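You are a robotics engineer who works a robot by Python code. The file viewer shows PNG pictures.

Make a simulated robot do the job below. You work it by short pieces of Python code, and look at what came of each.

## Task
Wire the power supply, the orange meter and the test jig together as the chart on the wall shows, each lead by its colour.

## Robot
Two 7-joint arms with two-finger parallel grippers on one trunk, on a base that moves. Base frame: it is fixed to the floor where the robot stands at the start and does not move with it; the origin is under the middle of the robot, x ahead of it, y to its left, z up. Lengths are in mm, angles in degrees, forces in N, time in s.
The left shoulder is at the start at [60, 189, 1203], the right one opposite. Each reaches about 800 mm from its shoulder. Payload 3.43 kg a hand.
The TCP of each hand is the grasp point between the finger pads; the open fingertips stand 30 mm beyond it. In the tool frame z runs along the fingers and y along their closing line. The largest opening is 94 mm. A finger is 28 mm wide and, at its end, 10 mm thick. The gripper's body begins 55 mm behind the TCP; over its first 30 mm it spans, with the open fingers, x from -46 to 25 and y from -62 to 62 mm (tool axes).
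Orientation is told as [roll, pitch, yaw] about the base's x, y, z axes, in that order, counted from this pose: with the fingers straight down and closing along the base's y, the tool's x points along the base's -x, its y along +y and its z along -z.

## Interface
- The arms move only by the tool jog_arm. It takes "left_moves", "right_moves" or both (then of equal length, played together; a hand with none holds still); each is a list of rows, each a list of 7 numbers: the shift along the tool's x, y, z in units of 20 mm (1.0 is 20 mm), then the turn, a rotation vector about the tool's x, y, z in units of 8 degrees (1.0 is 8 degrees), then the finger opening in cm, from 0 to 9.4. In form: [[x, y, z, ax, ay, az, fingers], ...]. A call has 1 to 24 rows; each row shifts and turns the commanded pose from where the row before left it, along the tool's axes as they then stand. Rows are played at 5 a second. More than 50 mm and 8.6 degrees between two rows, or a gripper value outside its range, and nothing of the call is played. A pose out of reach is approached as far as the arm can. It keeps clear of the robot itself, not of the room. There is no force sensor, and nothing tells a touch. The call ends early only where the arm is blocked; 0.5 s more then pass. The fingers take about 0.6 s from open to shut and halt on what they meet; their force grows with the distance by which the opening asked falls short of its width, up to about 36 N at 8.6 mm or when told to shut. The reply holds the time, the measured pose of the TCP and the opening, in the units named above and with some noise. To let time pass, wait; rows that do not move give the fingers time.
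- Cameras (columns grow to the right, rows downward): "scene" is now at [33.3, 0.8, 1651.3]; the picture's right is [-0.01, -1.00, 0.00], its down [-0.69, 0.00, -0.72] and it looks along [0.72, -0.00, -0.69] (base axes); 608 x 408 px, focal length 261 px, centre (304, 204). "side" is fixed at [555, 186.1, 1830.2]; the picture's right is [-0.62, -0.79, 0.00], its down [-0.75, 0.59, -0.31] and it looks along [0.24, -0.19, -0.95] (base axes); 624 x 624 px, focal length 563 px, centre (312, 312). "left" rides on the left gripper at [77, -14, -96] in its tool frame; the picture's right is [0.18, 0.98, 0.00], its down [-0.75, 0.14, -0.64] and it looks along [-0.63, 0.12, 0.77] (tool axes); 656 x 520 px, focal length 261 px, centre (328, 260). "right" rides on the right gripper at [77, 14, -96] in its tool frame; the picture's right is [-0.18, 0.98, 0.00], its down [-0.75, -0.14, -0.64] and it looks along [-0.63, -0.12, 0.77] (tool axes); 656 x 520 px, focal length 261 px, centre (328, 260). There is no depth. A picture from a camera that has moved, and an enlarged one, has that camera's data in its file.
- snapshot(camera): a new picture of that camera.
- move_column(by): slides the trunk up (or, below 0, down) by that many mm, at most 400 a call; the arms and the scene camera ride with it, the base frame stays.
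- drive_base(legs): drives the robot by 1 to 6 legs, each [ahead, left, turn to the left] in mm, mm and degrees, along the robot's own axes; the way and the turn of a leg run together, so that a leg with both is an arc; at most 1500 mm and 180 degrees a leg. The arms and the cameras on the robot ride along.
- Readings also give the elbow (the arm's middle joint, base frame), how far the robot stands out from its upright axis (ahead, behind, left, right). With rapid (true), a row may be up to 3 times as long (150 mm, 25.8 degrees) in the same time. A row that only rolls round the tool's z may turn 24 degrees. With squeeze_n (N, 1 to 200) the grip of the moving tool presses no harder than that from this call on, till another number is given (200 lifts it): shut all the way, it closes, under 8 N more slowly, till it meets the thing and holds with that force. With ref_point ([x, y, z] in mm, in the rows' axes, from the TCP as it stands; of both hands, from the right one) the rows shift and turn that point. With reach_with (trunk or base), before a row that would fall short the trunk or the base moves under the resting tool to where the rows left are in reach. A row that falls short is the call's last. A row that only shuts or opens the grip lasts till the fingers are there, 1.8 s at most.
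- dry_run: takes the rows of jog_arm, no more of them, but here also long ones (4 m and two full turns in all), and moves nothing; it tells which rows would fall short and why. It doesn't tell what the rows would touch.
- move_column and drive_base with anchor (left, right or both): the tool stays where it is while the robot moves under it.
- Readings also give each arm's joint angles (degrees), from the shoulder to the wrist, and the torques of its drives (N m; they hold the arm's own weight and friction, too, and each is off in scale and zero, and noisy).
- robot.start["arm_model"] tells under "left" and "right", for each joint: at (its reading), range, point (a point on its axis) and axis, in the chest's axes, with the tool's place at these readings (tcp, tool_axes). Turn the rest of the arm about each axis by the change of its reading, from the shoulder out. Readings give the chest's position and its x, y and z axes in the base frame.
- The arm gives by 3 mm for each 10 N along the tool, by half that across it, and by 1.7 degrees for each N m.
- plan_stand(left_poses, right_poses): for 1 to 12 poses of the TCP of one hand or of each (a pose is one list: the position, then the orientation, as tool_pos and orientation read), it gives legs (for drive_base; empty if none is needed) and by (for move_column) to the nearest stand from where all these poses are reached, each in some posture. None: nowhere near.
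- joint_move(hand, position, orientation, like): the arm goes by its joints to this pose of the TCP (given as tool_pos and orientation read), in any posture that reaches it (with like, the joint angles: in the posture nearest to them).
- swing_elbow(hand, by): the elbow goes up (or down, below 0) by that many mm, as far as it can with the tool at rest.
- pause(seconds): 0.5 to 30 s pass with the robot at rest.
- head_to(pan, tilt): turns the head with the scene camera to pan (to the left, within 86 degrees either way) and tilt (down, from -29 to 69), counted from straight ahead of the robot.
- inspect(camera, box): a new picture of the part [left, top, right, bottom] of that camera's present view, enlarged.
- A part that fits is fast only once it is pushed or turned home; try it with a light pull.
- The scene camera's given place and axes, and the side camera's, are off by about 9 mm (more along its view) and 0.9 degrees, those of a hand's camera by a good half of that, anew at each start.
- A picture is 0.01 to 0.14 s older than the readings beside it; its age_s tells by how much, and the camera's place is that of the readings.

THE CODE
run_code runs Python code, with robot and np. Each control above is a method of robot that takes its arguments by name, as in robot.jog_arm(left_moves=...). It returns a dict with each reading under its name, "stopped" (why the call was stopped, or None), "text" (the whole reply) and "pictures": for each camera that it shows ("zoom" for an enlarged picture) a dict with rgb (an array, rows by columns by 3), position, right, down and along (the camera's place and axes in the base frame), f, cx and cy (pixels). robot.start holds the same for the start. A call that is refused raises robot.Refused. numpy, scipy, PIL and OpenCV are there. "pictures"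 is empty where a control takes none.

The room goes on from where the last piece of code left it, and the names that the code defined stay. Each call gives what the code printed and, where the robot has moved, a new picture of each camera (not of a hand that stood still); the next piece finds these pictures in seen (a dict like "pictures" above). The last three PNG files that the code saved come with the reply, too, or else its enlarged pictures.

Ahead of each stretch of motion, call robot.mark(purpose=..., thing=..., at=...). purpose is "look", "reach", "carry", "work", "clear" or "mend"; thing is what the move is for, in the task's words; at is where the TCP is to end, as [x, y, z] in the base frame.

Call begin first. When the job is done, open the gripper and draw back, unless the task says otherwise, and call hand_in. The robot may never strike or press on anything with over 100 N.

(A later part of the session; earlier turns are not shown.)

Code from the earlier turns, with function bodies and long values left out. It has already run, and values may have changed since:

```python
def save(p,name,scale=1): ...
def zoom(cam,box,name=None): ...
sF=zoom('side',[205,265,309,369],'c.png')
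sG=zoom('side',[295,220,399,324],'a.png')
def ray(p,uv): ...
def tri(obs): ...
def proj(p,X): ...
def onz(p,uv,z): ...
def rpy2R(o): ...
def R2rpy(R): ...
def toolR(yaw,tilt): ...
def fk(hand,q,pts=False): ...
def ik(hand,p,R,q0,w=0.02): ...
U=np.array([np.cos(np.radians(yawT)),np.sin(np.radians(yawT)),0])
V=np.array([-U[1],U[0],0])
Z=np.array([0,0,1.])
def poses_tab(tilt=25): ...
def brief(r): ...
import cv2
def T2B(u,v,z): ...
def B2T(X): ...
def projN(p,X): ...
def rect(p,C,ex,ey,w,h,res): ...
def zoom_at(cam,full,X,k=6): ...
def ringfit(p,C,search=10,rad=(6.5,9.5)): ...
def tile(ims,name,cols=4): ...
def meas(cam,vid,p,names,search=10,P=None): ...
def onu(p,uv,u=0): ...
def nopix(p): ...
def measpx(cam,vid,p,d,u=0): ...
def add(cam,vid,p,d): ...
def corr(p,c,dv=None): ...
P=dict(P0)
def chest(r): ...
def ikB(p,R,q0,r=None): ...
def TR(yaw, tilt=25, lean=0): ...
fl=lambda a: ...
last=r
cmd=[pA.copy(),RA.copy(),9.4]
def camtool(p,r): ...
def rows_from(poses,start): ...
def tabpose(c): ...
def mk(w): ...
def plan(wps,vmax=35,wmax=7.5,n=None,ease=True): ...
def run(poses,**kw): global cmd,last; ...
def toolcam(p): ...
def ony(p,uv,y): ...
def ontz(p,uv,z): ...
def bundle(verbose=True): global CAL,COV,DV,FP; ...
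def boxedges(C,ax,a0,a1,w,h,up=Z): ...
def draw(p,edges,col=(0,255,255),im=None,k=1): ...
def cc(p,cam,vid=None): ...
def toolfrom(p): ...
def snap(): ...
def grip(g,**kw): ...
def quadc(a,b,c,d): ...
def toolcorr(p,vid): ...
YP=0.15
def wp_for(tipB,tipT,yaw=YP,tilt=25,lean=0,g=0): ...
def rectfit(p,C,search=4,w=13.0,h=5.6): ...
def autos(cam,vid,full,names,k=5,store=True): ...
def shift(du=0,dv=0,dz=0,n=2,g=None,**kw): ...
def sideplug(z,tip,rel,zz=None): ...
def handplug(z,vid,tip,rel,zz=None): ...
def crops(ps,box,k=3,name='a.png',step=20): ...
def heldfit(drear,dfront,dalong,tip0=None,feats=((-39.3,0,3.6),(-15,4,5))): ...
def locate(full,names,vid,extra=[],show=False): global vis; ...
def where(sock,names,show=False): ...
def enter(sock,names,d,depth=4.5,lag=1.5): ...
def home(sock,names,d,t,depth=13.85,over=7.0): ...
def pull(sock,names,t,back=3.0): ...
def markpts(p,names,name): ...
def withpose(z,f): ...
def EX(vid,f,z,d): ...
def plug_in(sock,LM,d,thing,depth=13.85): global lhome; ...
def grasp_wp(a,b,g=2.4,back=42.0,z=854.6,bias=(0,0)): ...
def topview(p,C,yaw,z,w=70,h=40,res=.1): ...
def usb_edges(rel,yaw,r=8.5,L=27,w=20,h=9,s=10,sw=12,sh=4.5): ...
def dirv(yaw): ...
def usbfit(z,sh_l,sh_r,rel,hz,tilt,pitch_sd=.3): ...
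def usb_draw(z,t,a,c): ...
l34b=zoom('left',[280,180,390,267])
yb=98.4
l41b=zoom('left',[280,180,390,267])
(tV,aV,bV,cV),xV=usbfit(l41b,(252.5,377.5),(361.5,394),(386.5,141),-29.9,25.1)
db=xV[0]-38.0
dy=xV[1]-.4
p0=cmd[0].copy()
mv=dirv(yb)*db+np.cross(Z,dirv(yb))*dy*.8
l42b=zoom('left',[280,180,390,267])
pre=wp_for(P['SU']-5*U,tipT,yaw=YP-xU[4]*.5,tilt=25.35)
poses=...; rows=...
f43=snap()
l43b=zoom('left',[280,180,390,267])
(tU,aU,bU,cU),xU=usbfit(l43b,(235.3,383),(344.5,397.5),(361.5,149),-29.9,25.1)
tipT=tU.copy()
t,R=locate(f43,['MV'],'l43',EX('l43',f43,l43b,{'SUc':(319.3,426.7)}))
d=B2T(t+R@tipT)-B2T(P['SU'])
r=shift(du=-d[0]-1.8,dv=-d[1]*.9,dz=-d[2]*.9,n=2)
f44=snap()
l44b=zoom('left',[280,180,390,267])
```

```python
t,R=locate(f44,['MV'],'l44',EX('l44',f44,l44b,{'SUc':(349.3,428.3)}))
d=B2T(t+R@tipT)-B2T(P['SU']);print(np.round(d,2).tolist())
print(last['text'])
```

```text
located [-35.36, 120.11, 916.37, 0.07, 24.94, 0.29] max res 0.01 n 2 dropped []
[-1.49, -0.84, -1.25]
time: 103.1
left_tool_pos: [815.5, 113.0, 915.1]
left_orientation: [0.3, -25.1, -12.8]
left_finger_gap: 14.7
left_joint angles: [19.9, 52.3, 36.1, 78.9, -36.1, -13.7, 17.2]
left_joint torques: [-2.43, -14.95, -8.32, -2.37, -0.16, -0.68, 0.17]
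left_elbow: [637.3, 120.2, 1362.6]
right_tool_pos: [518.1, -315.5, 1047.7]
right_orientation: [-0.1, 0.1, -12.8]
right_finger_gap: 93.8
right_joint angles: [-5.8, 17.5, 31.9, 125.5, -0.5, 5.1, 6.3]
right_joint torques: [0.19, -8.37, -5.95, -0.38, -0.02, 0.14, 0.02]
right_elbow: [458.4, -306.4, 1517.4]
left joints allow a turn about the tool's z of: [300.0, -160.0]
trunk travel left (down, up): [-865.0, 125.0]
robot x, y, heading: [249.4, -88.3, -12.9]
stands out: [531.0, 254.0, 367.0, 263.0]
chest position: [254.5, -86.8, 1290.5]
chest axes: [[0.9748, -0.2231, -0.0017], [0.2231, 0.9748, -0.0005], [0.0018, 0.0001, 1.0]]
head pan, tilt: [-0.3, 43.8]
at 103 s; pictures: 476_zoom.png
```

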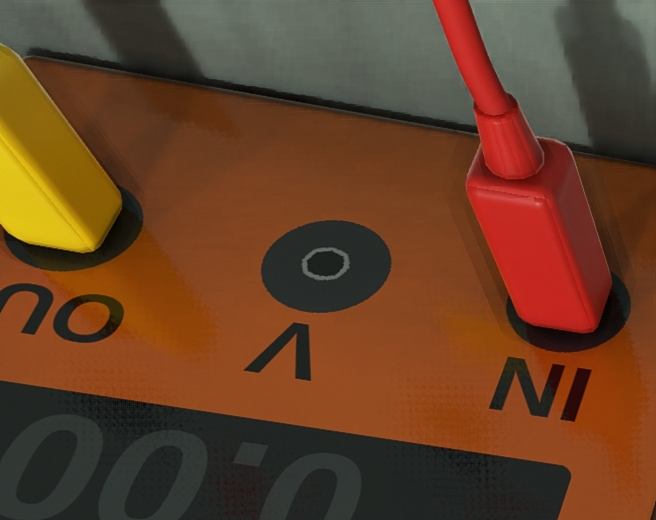

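```python
p0=cmd[0].copy();c=.7*V+1.1*Z;L=-d[0]+3.8+1.5
r=run([[p0+U*L*a+c*b,cmd[1],0] for a,b in((.05,.8),(.25,1),(.65,1),(1,1))])
f45=snap();l45b=zoom('left',[280,180,390,267]);crops([l44b,l45b],(270,360,400,460),k=5,name='a.png',step=10)
```

```text
t 104.3 rows 4 stop None 
 cmd [-29.  120.3 918.2  -0.1  25.4   0.    0. ] 
 meas [-30.2 120.2 915.7  -0.3  24.9   0.2  14.7] q [19.8, 53.8, 33.3, 79.4, -39.2, -13.0, 20.1] tq [-3.38, -16.79, -11.17, -4.99, 0.08, -1.8, 0.02] chest z 1291.6
 from picture [-30.54, 119.97, 918.68, -0.32, 24.81, 0.25]
at 104 s; pictures: scene, left, side, a.png
```

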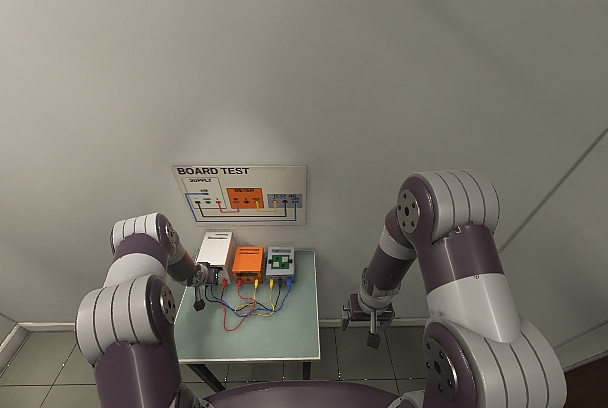

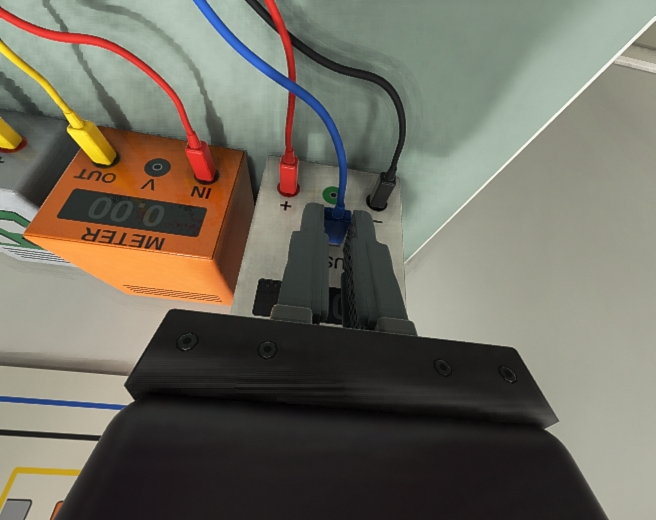

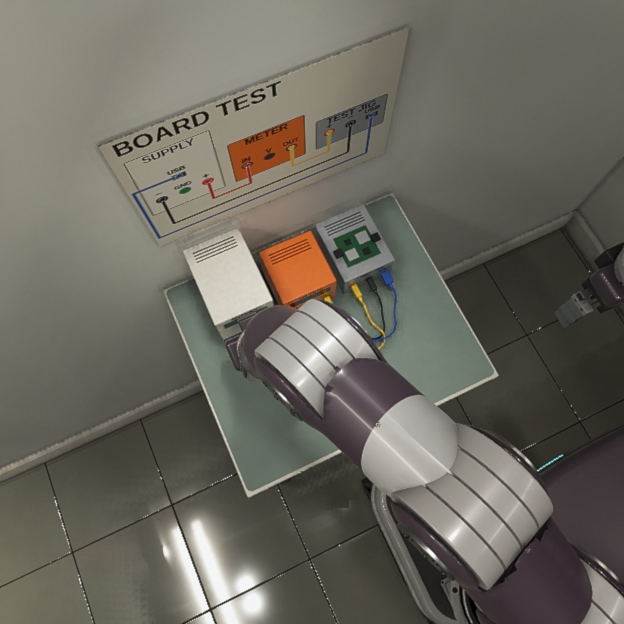

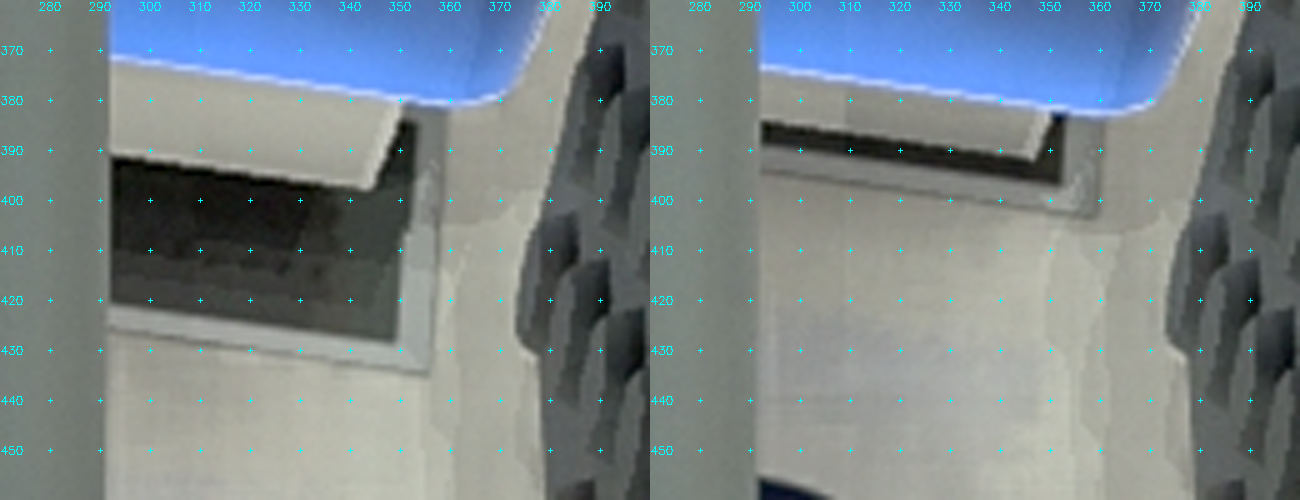

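```python
t,R=locate(f45,['MV'],'l45',EX('l45',f45,l45b,{'SUc':(352.2,396.7)}))
d=B2T(t+R@tipT)-B2T(P['SU']);print(np.round(d,2).tolist())
uh=B2T(t)[0]+9.7-d[0];L=uh+7.3-B2T(cmd[0])[0];p0=cmd[0].copy();print(uh,L)
r=run([[p0+U*L*a,cmd[1],0] for a in(.3,.6,.85,1)])
l46b=zoom('left',[280,180,390,267]);d,t,R=where('SU',['MV','SG'],show=True)
r=shift(du=1.5,n=1)
l47b=zoom('left',[280,180,390,267]);d1,t,R=where('SU',['MV','SG'])
if d1[0]>9 and d1[0]-d[0]<.4:
    d,t,R=pull('SU',['MV','SG'],t,back=3.0)
l48b=zoom('left',[280,180,390,267]);crops([l46b,l47b,l48b],(270,90,430,480),name='a.png')
```

```text
located [-31.05, 120.92, 918.2, -0.25, 24.75, 0.27] max res 0.01 n 2 dropped []
[2.73, -0.24, 0.45]
-24.08020871190663 12.254897471174921
t 105.3 rows 4 stop None 
 cmd [-16.8 120.3 918.2  -0.1  25.4   0.    0. ] 
 meas [-24.8 120.9 918.   -0.1  24.3   0.2  14.7] q [19.3, 56.1, 29.5, 79.7, -42.5, -11.4, 24.0] tq [-4.97, -19.85, -14.96, -8.38, 0.11, -3.6, 0.1] chest z 1291.4
 located [-24.8, 120.99, 918.27, -0.3, 24.12, 0.23] max res 0.02 n 2 dropped []
 tip - socket [8.64, -0.23, 0.12]
t 105.6 rows 1 stop None 
 cmd [-15.3 120.3 918.2  -0.1  25.4   0.    0. ] 
 meas [-24.7 120.9 918.   -0.1  24.1   0.3  14.7] q [19.2, 56.3, 29.1, 79.8, -42.9, -11.1, 24.5] tq [-5.88, -19.55, -15.5, -9.89, 0.15, -4.02, 0.09] chest z 1291.4
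 located [-24.89, 120.86, 918.47, -0.25, 24.0, 0.33] max res 0.02 n 2 dropped []
 tip - socket [8.49, -0.27, 0.23]
at 106 s; pictures: scene, left, side, v.png, a.png
```

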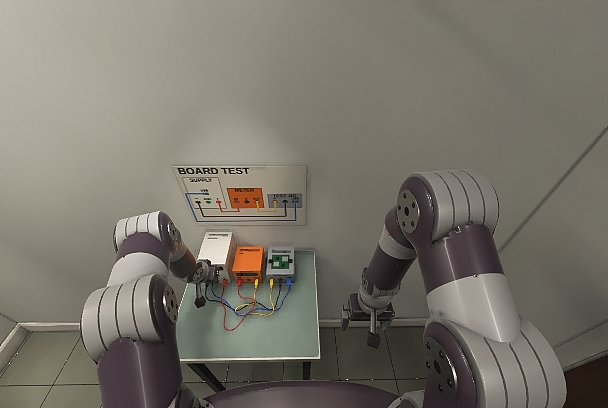

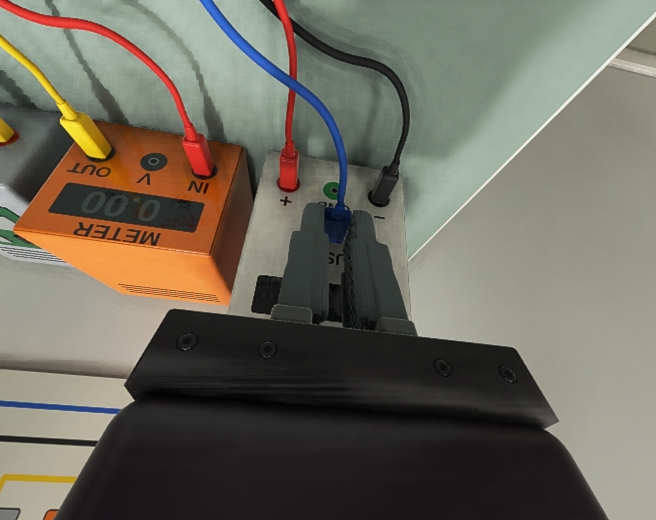

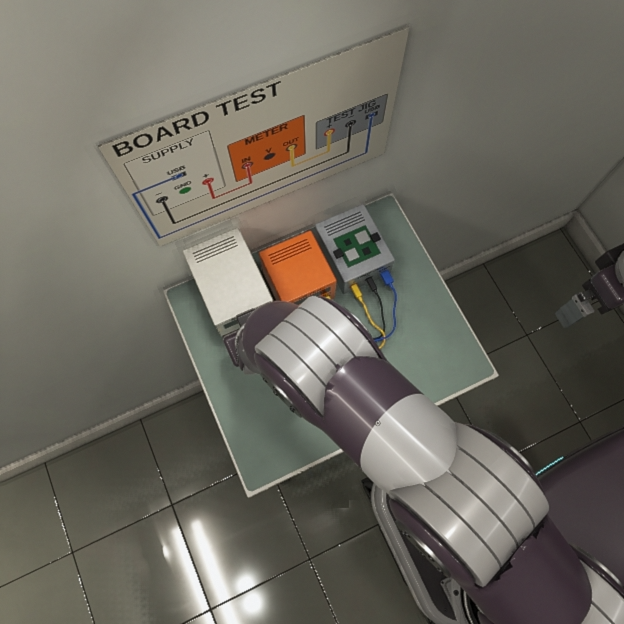

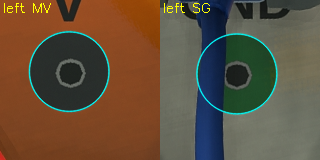

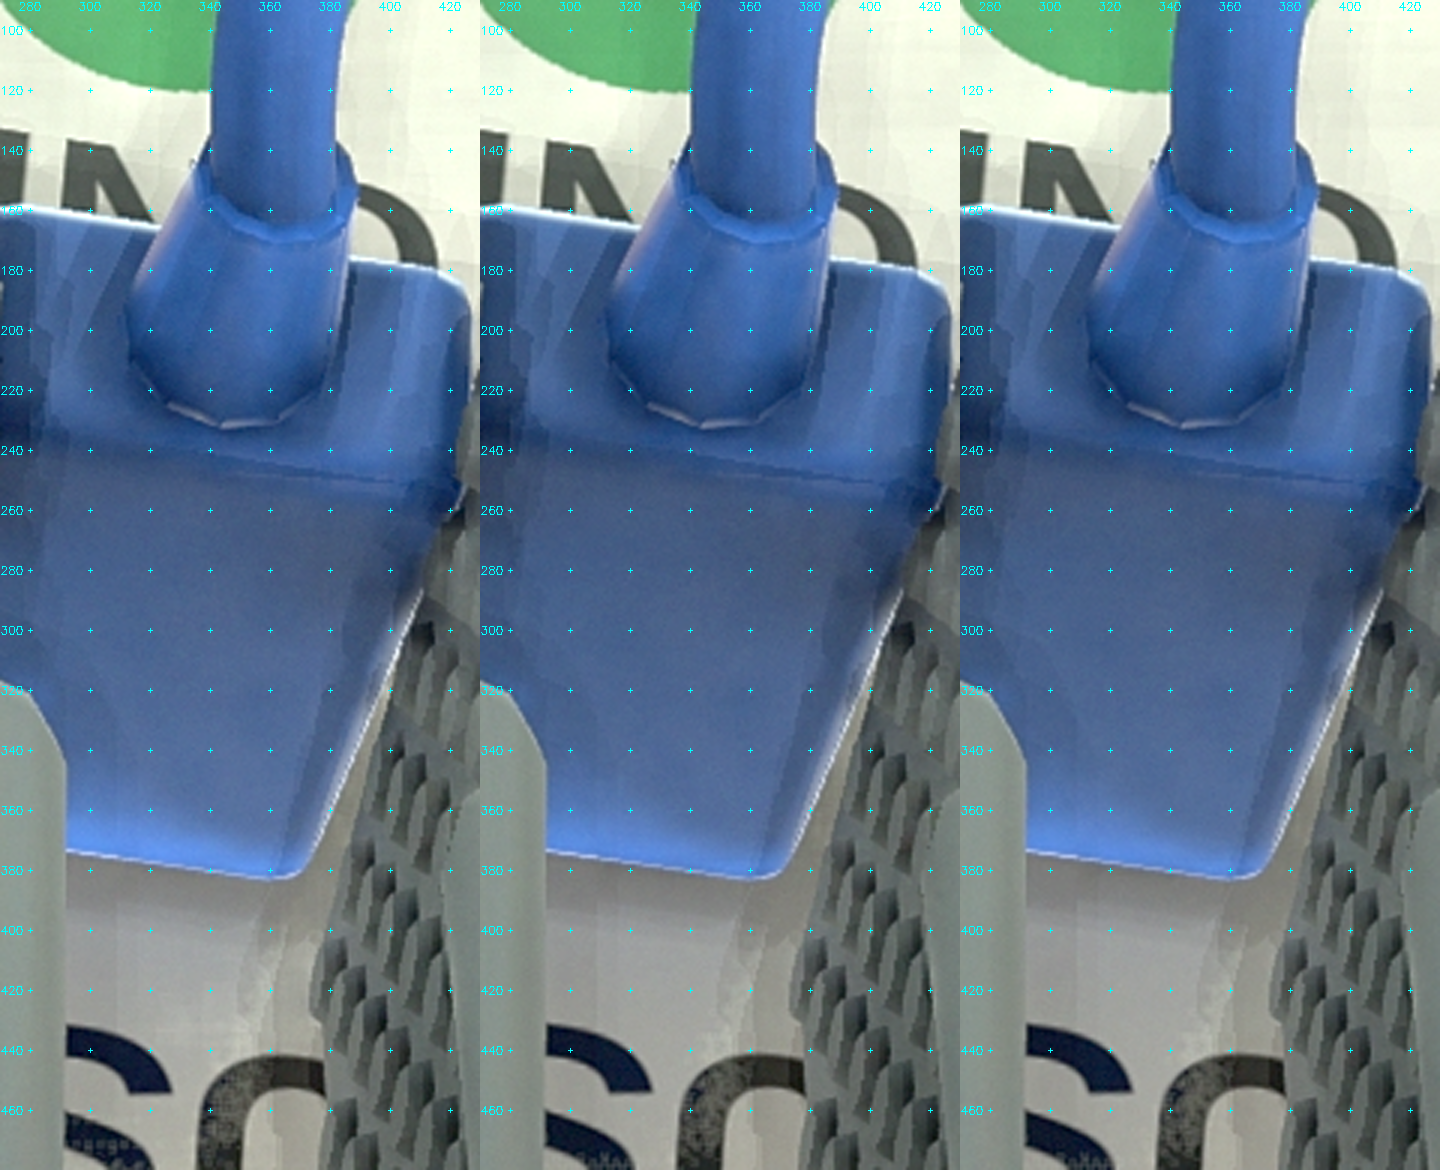

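```python
d0=d1.copy()
d,t,R=pull('SU',['MV','SG'],t,back=3.0)
l48b=zoom('left',[280,180,390,267]);crops([l47b,l48b],(270,90,430,480),name='a.png')
if d[0]>d0[0]-.5:
    END=(-190,290,1030,10,20,0,9.4)
    robot.mark(purpose='clear',thing='blue lead, left plug',at=fl(T2B(*END[:3])))
    r=grip(2.6)
    poses,rows=plan([(-42,121,942,0,25,0,2.6),(-100,175,995,3,24,0,6.0),END],vmax=32)
    print(len(rows),robot.dry_run(left_moves=rows)['text'])
    r=run(poses)
```

```text
t 106.5 rows 3 stop None 
 cmd [-28.3 120.3 918.2  -0.1  25.4   0.    0. ] 
 meas [-25.1 120.8 918.1  -0.3  25.4   0.3  14.7] q [19.8, 53.7, 33.6, 78.9, -38.5, -13.3, 19.5] tq [-2.02, -14.68, -7.08, -1.72, -0.13, -0.29, 0.08] chest z 1291.2
 located [-25.71, 120.85, 917.88, -0.32, 25.25, 0.38] max res 0.01 n 2 dropped []
 tip - socket [8.34, -0.31, 0.46]
t 107.1 rows 1 stop None 
 cmd [-28.3 120.3 918.2  -0.1  25.4   0.    2.6] 
 meas [-28.4 119.3 918.   -0.2  25.5   0.2  25.6] q [19.9, 53.4, 34.2, 79.0, -38.1, -13.6, 19.0] tq [-2.67, -14.37, -8.65, -2.39, -0.18, -0.52, 0.18] chest z 1291.2
10 every row is in reach
t 110.4 rows 10 stop None 
 cmd [-190.   290.  1030.    10.    20.     0.     9.4] 
 meas [-190.6  289.8 1031.1    9.9   20.     0.1   92.3] q [52.5, 45.6, 5.1, 114.2, -90.1, -13.3, 49.2] tq [-2.47, -13.51, -7.94, -2.29, -0.09, -0.4, 0.16] chest z 1291.2
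at 110 s; pictures: scene, left, side, a.png
```

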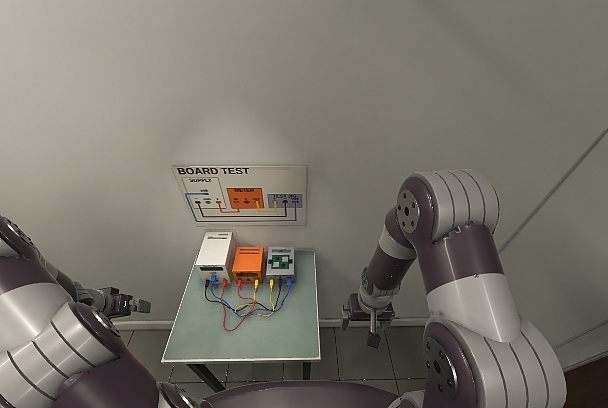

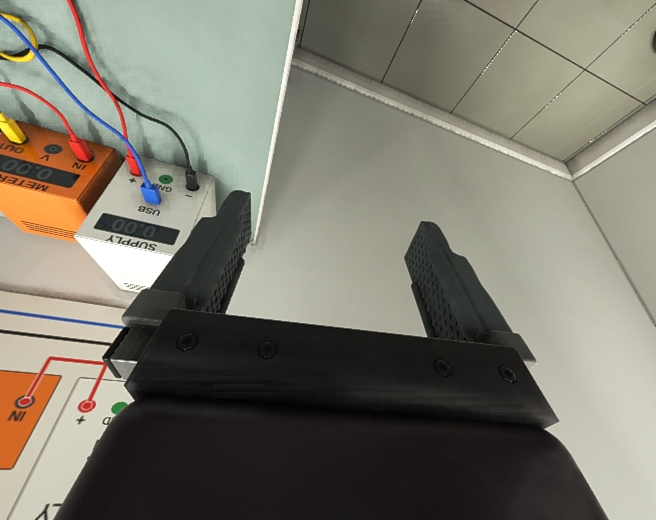

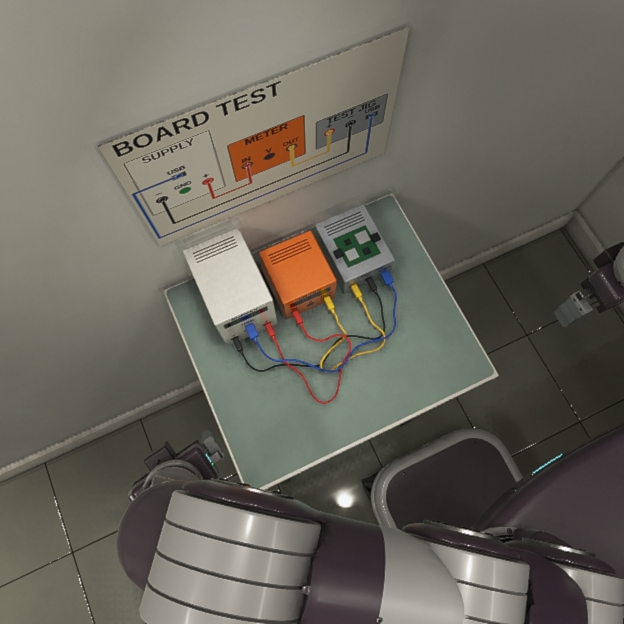

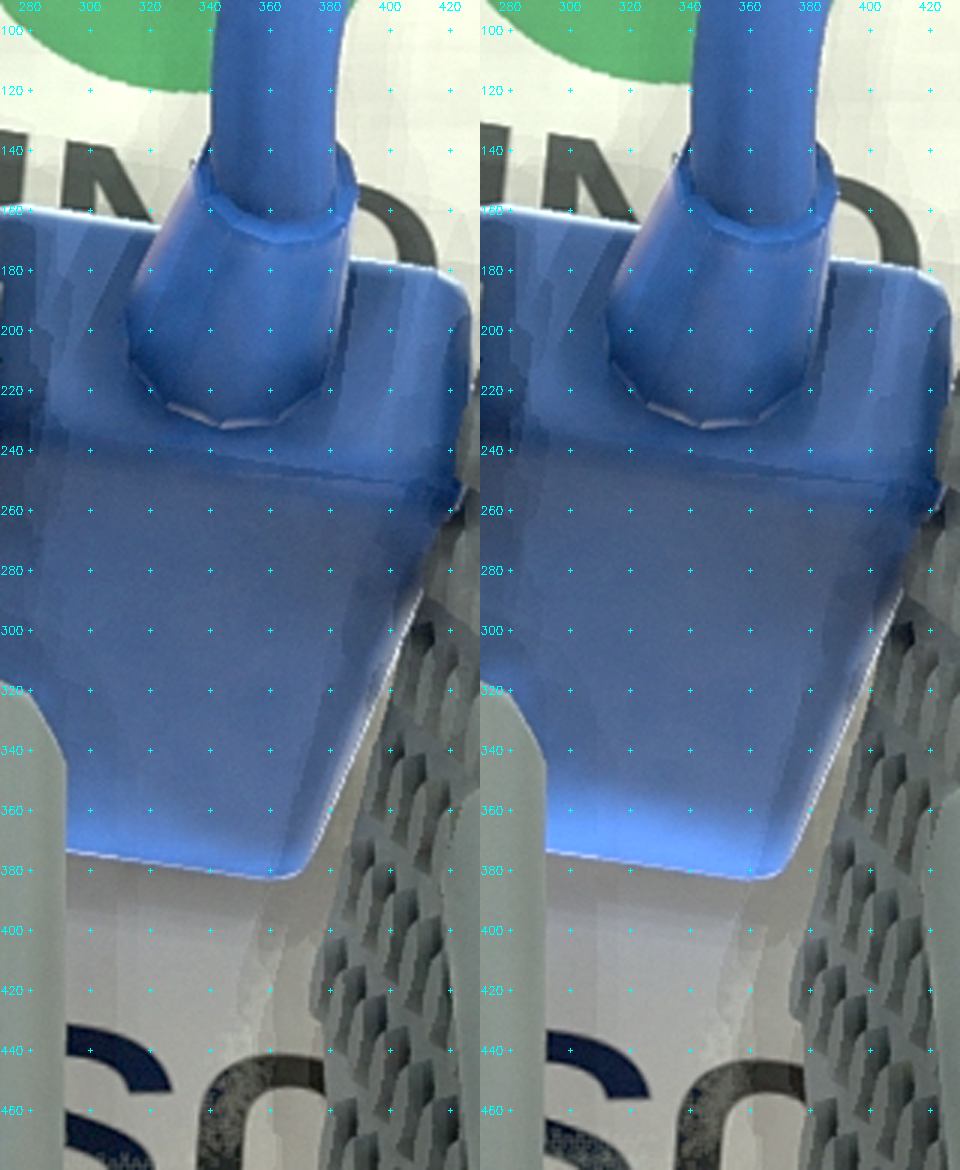

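```python
e1=zoom('side',[205,265,309,369]);e2=zoom('side',[295,220,399,324])
tile([e1['rgb'],e2['rgb'],sF['rgb'],sG['rgb']],'a.png',2)
e3=zoom('scene',[188,228,310,340]);save(e3,'b.png',2)
ims=[]
for n,p,L in(('S-',e1,25),('SU',e1,25.5),('S+',e1,25),('MIN',e1,25),('MOUT',e2,25),('J+',e2,25),('J-',e2,25),('JU',e2,25.5)):
    q=cc(p,'side');h=4 if 'U'==n[-1] else 5.5
    im=rect(q,P[n]+Z*h-U*12,-V,-U,30,56,.1)
    im=(255*(im/np.percentile(im,99.5)).clip(0,1)**.6).astype(np.uint8)
    for y in(160,160+int(L*10)): cv2.line(im,(0,y),(60,y),(0,255,255),1);cv2.line(im,(240,y),(300,y),(0,255,255),1)
    cv2.putText(im,n,(4,16),0,.6,(255,255,0),2);ims.append(im)
tile(ims,'c.png',4)
```

```text
at 110 s; pictures: a.png, b.png, c.png
```

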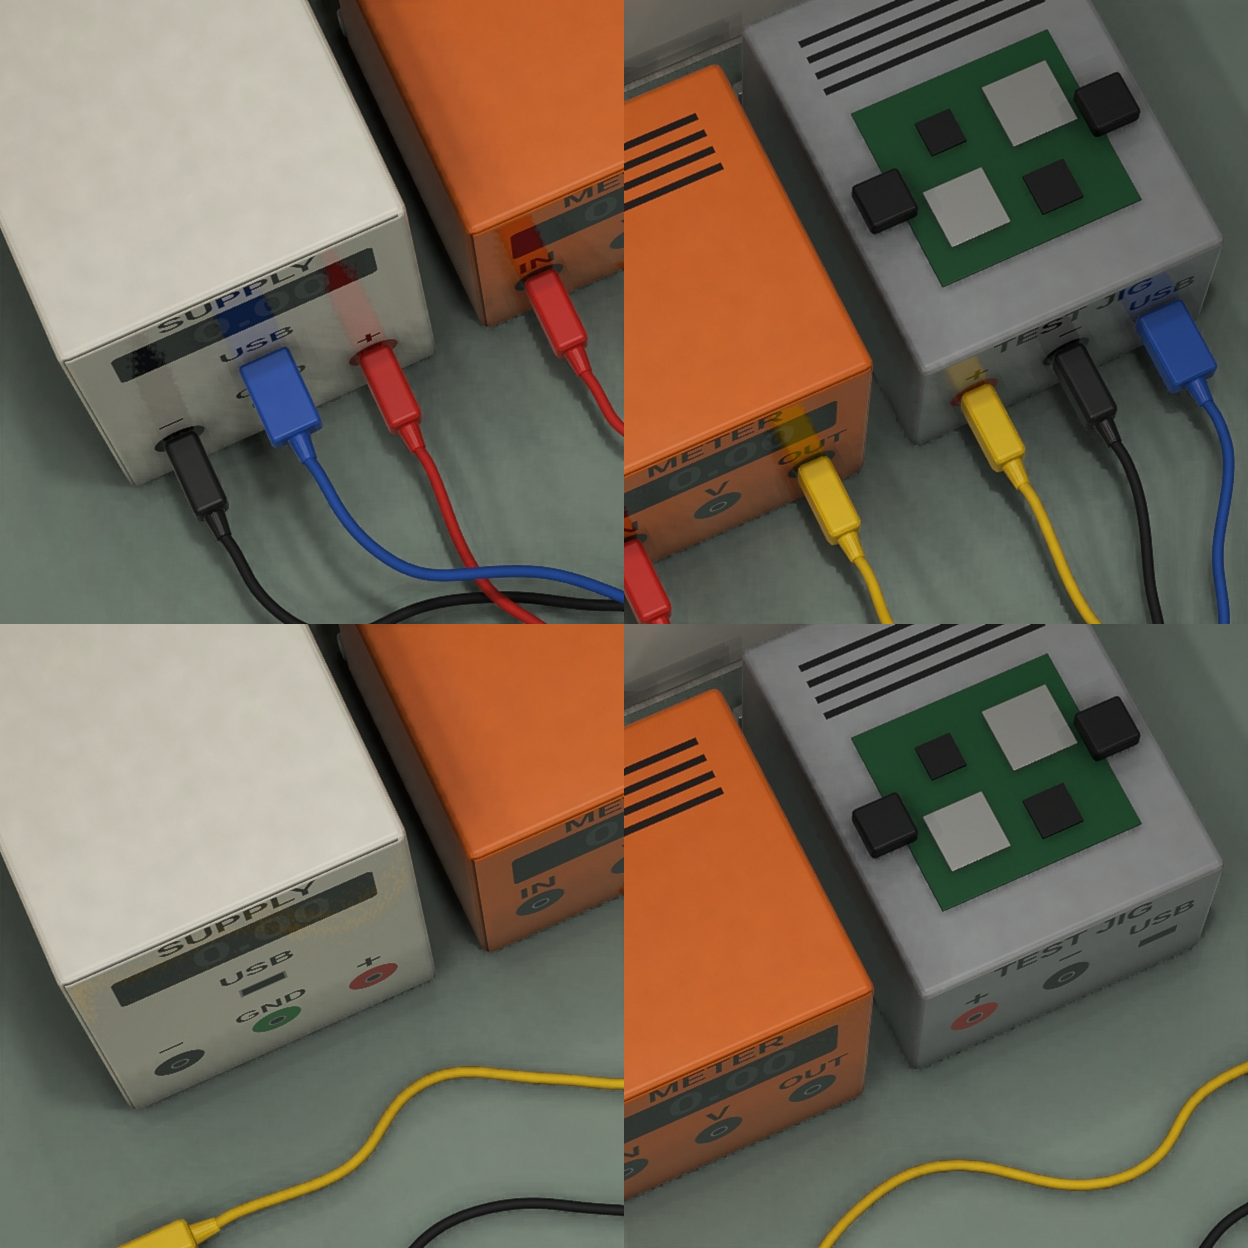

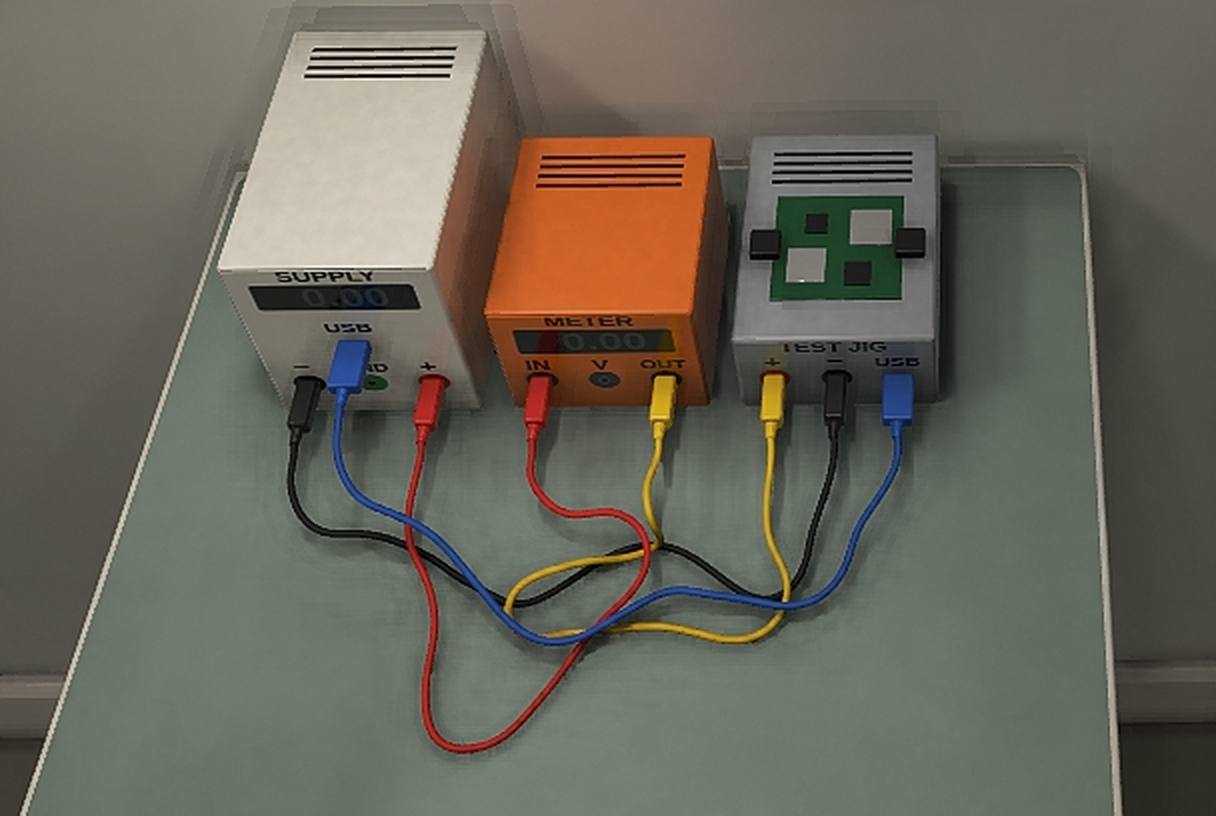

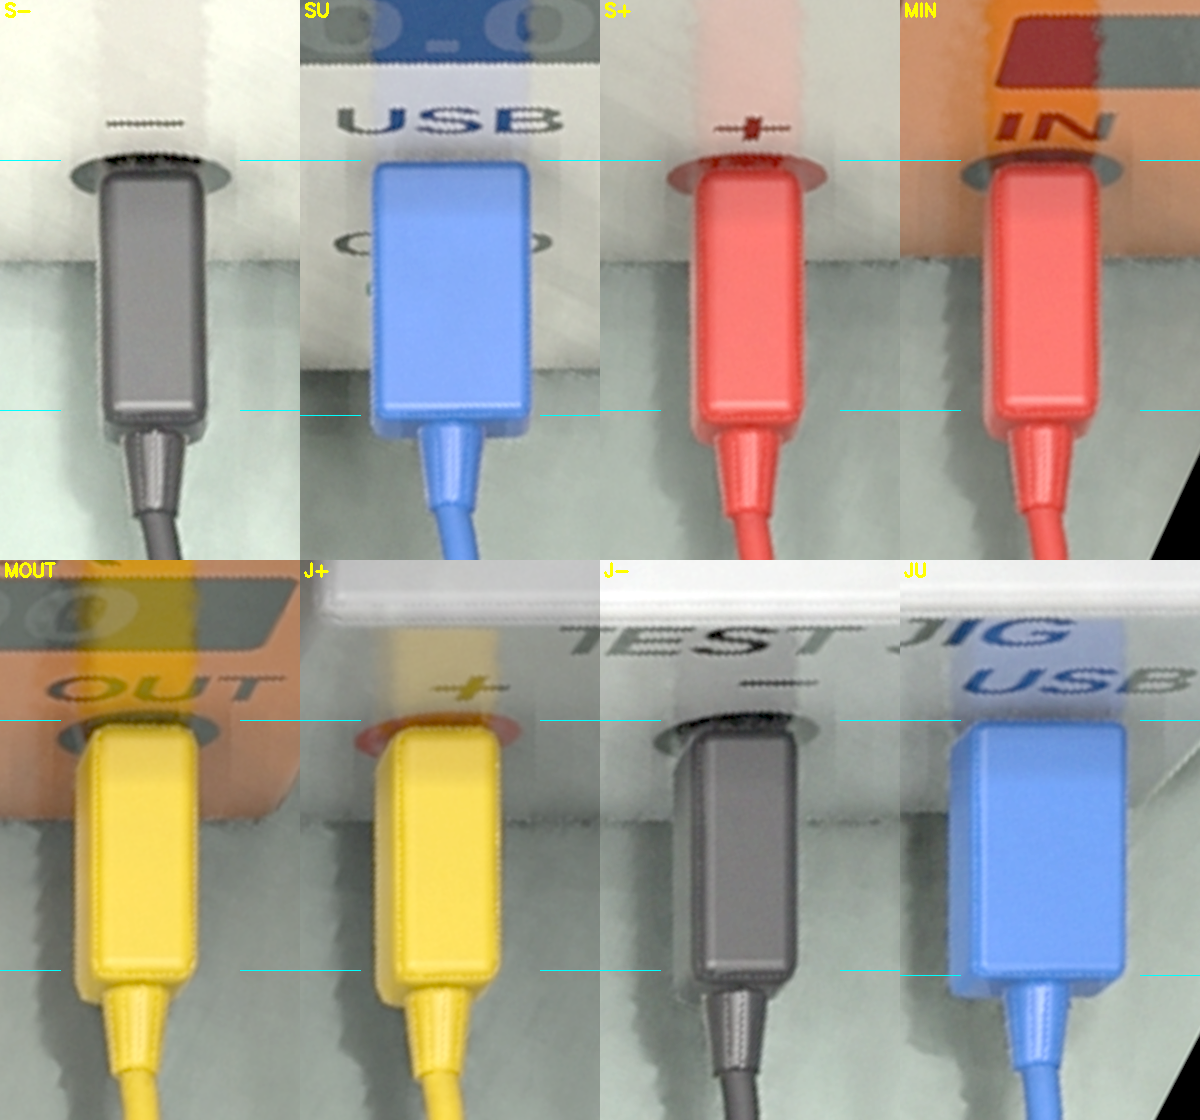

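Request:
hand_in()

```text
Handed in.
```

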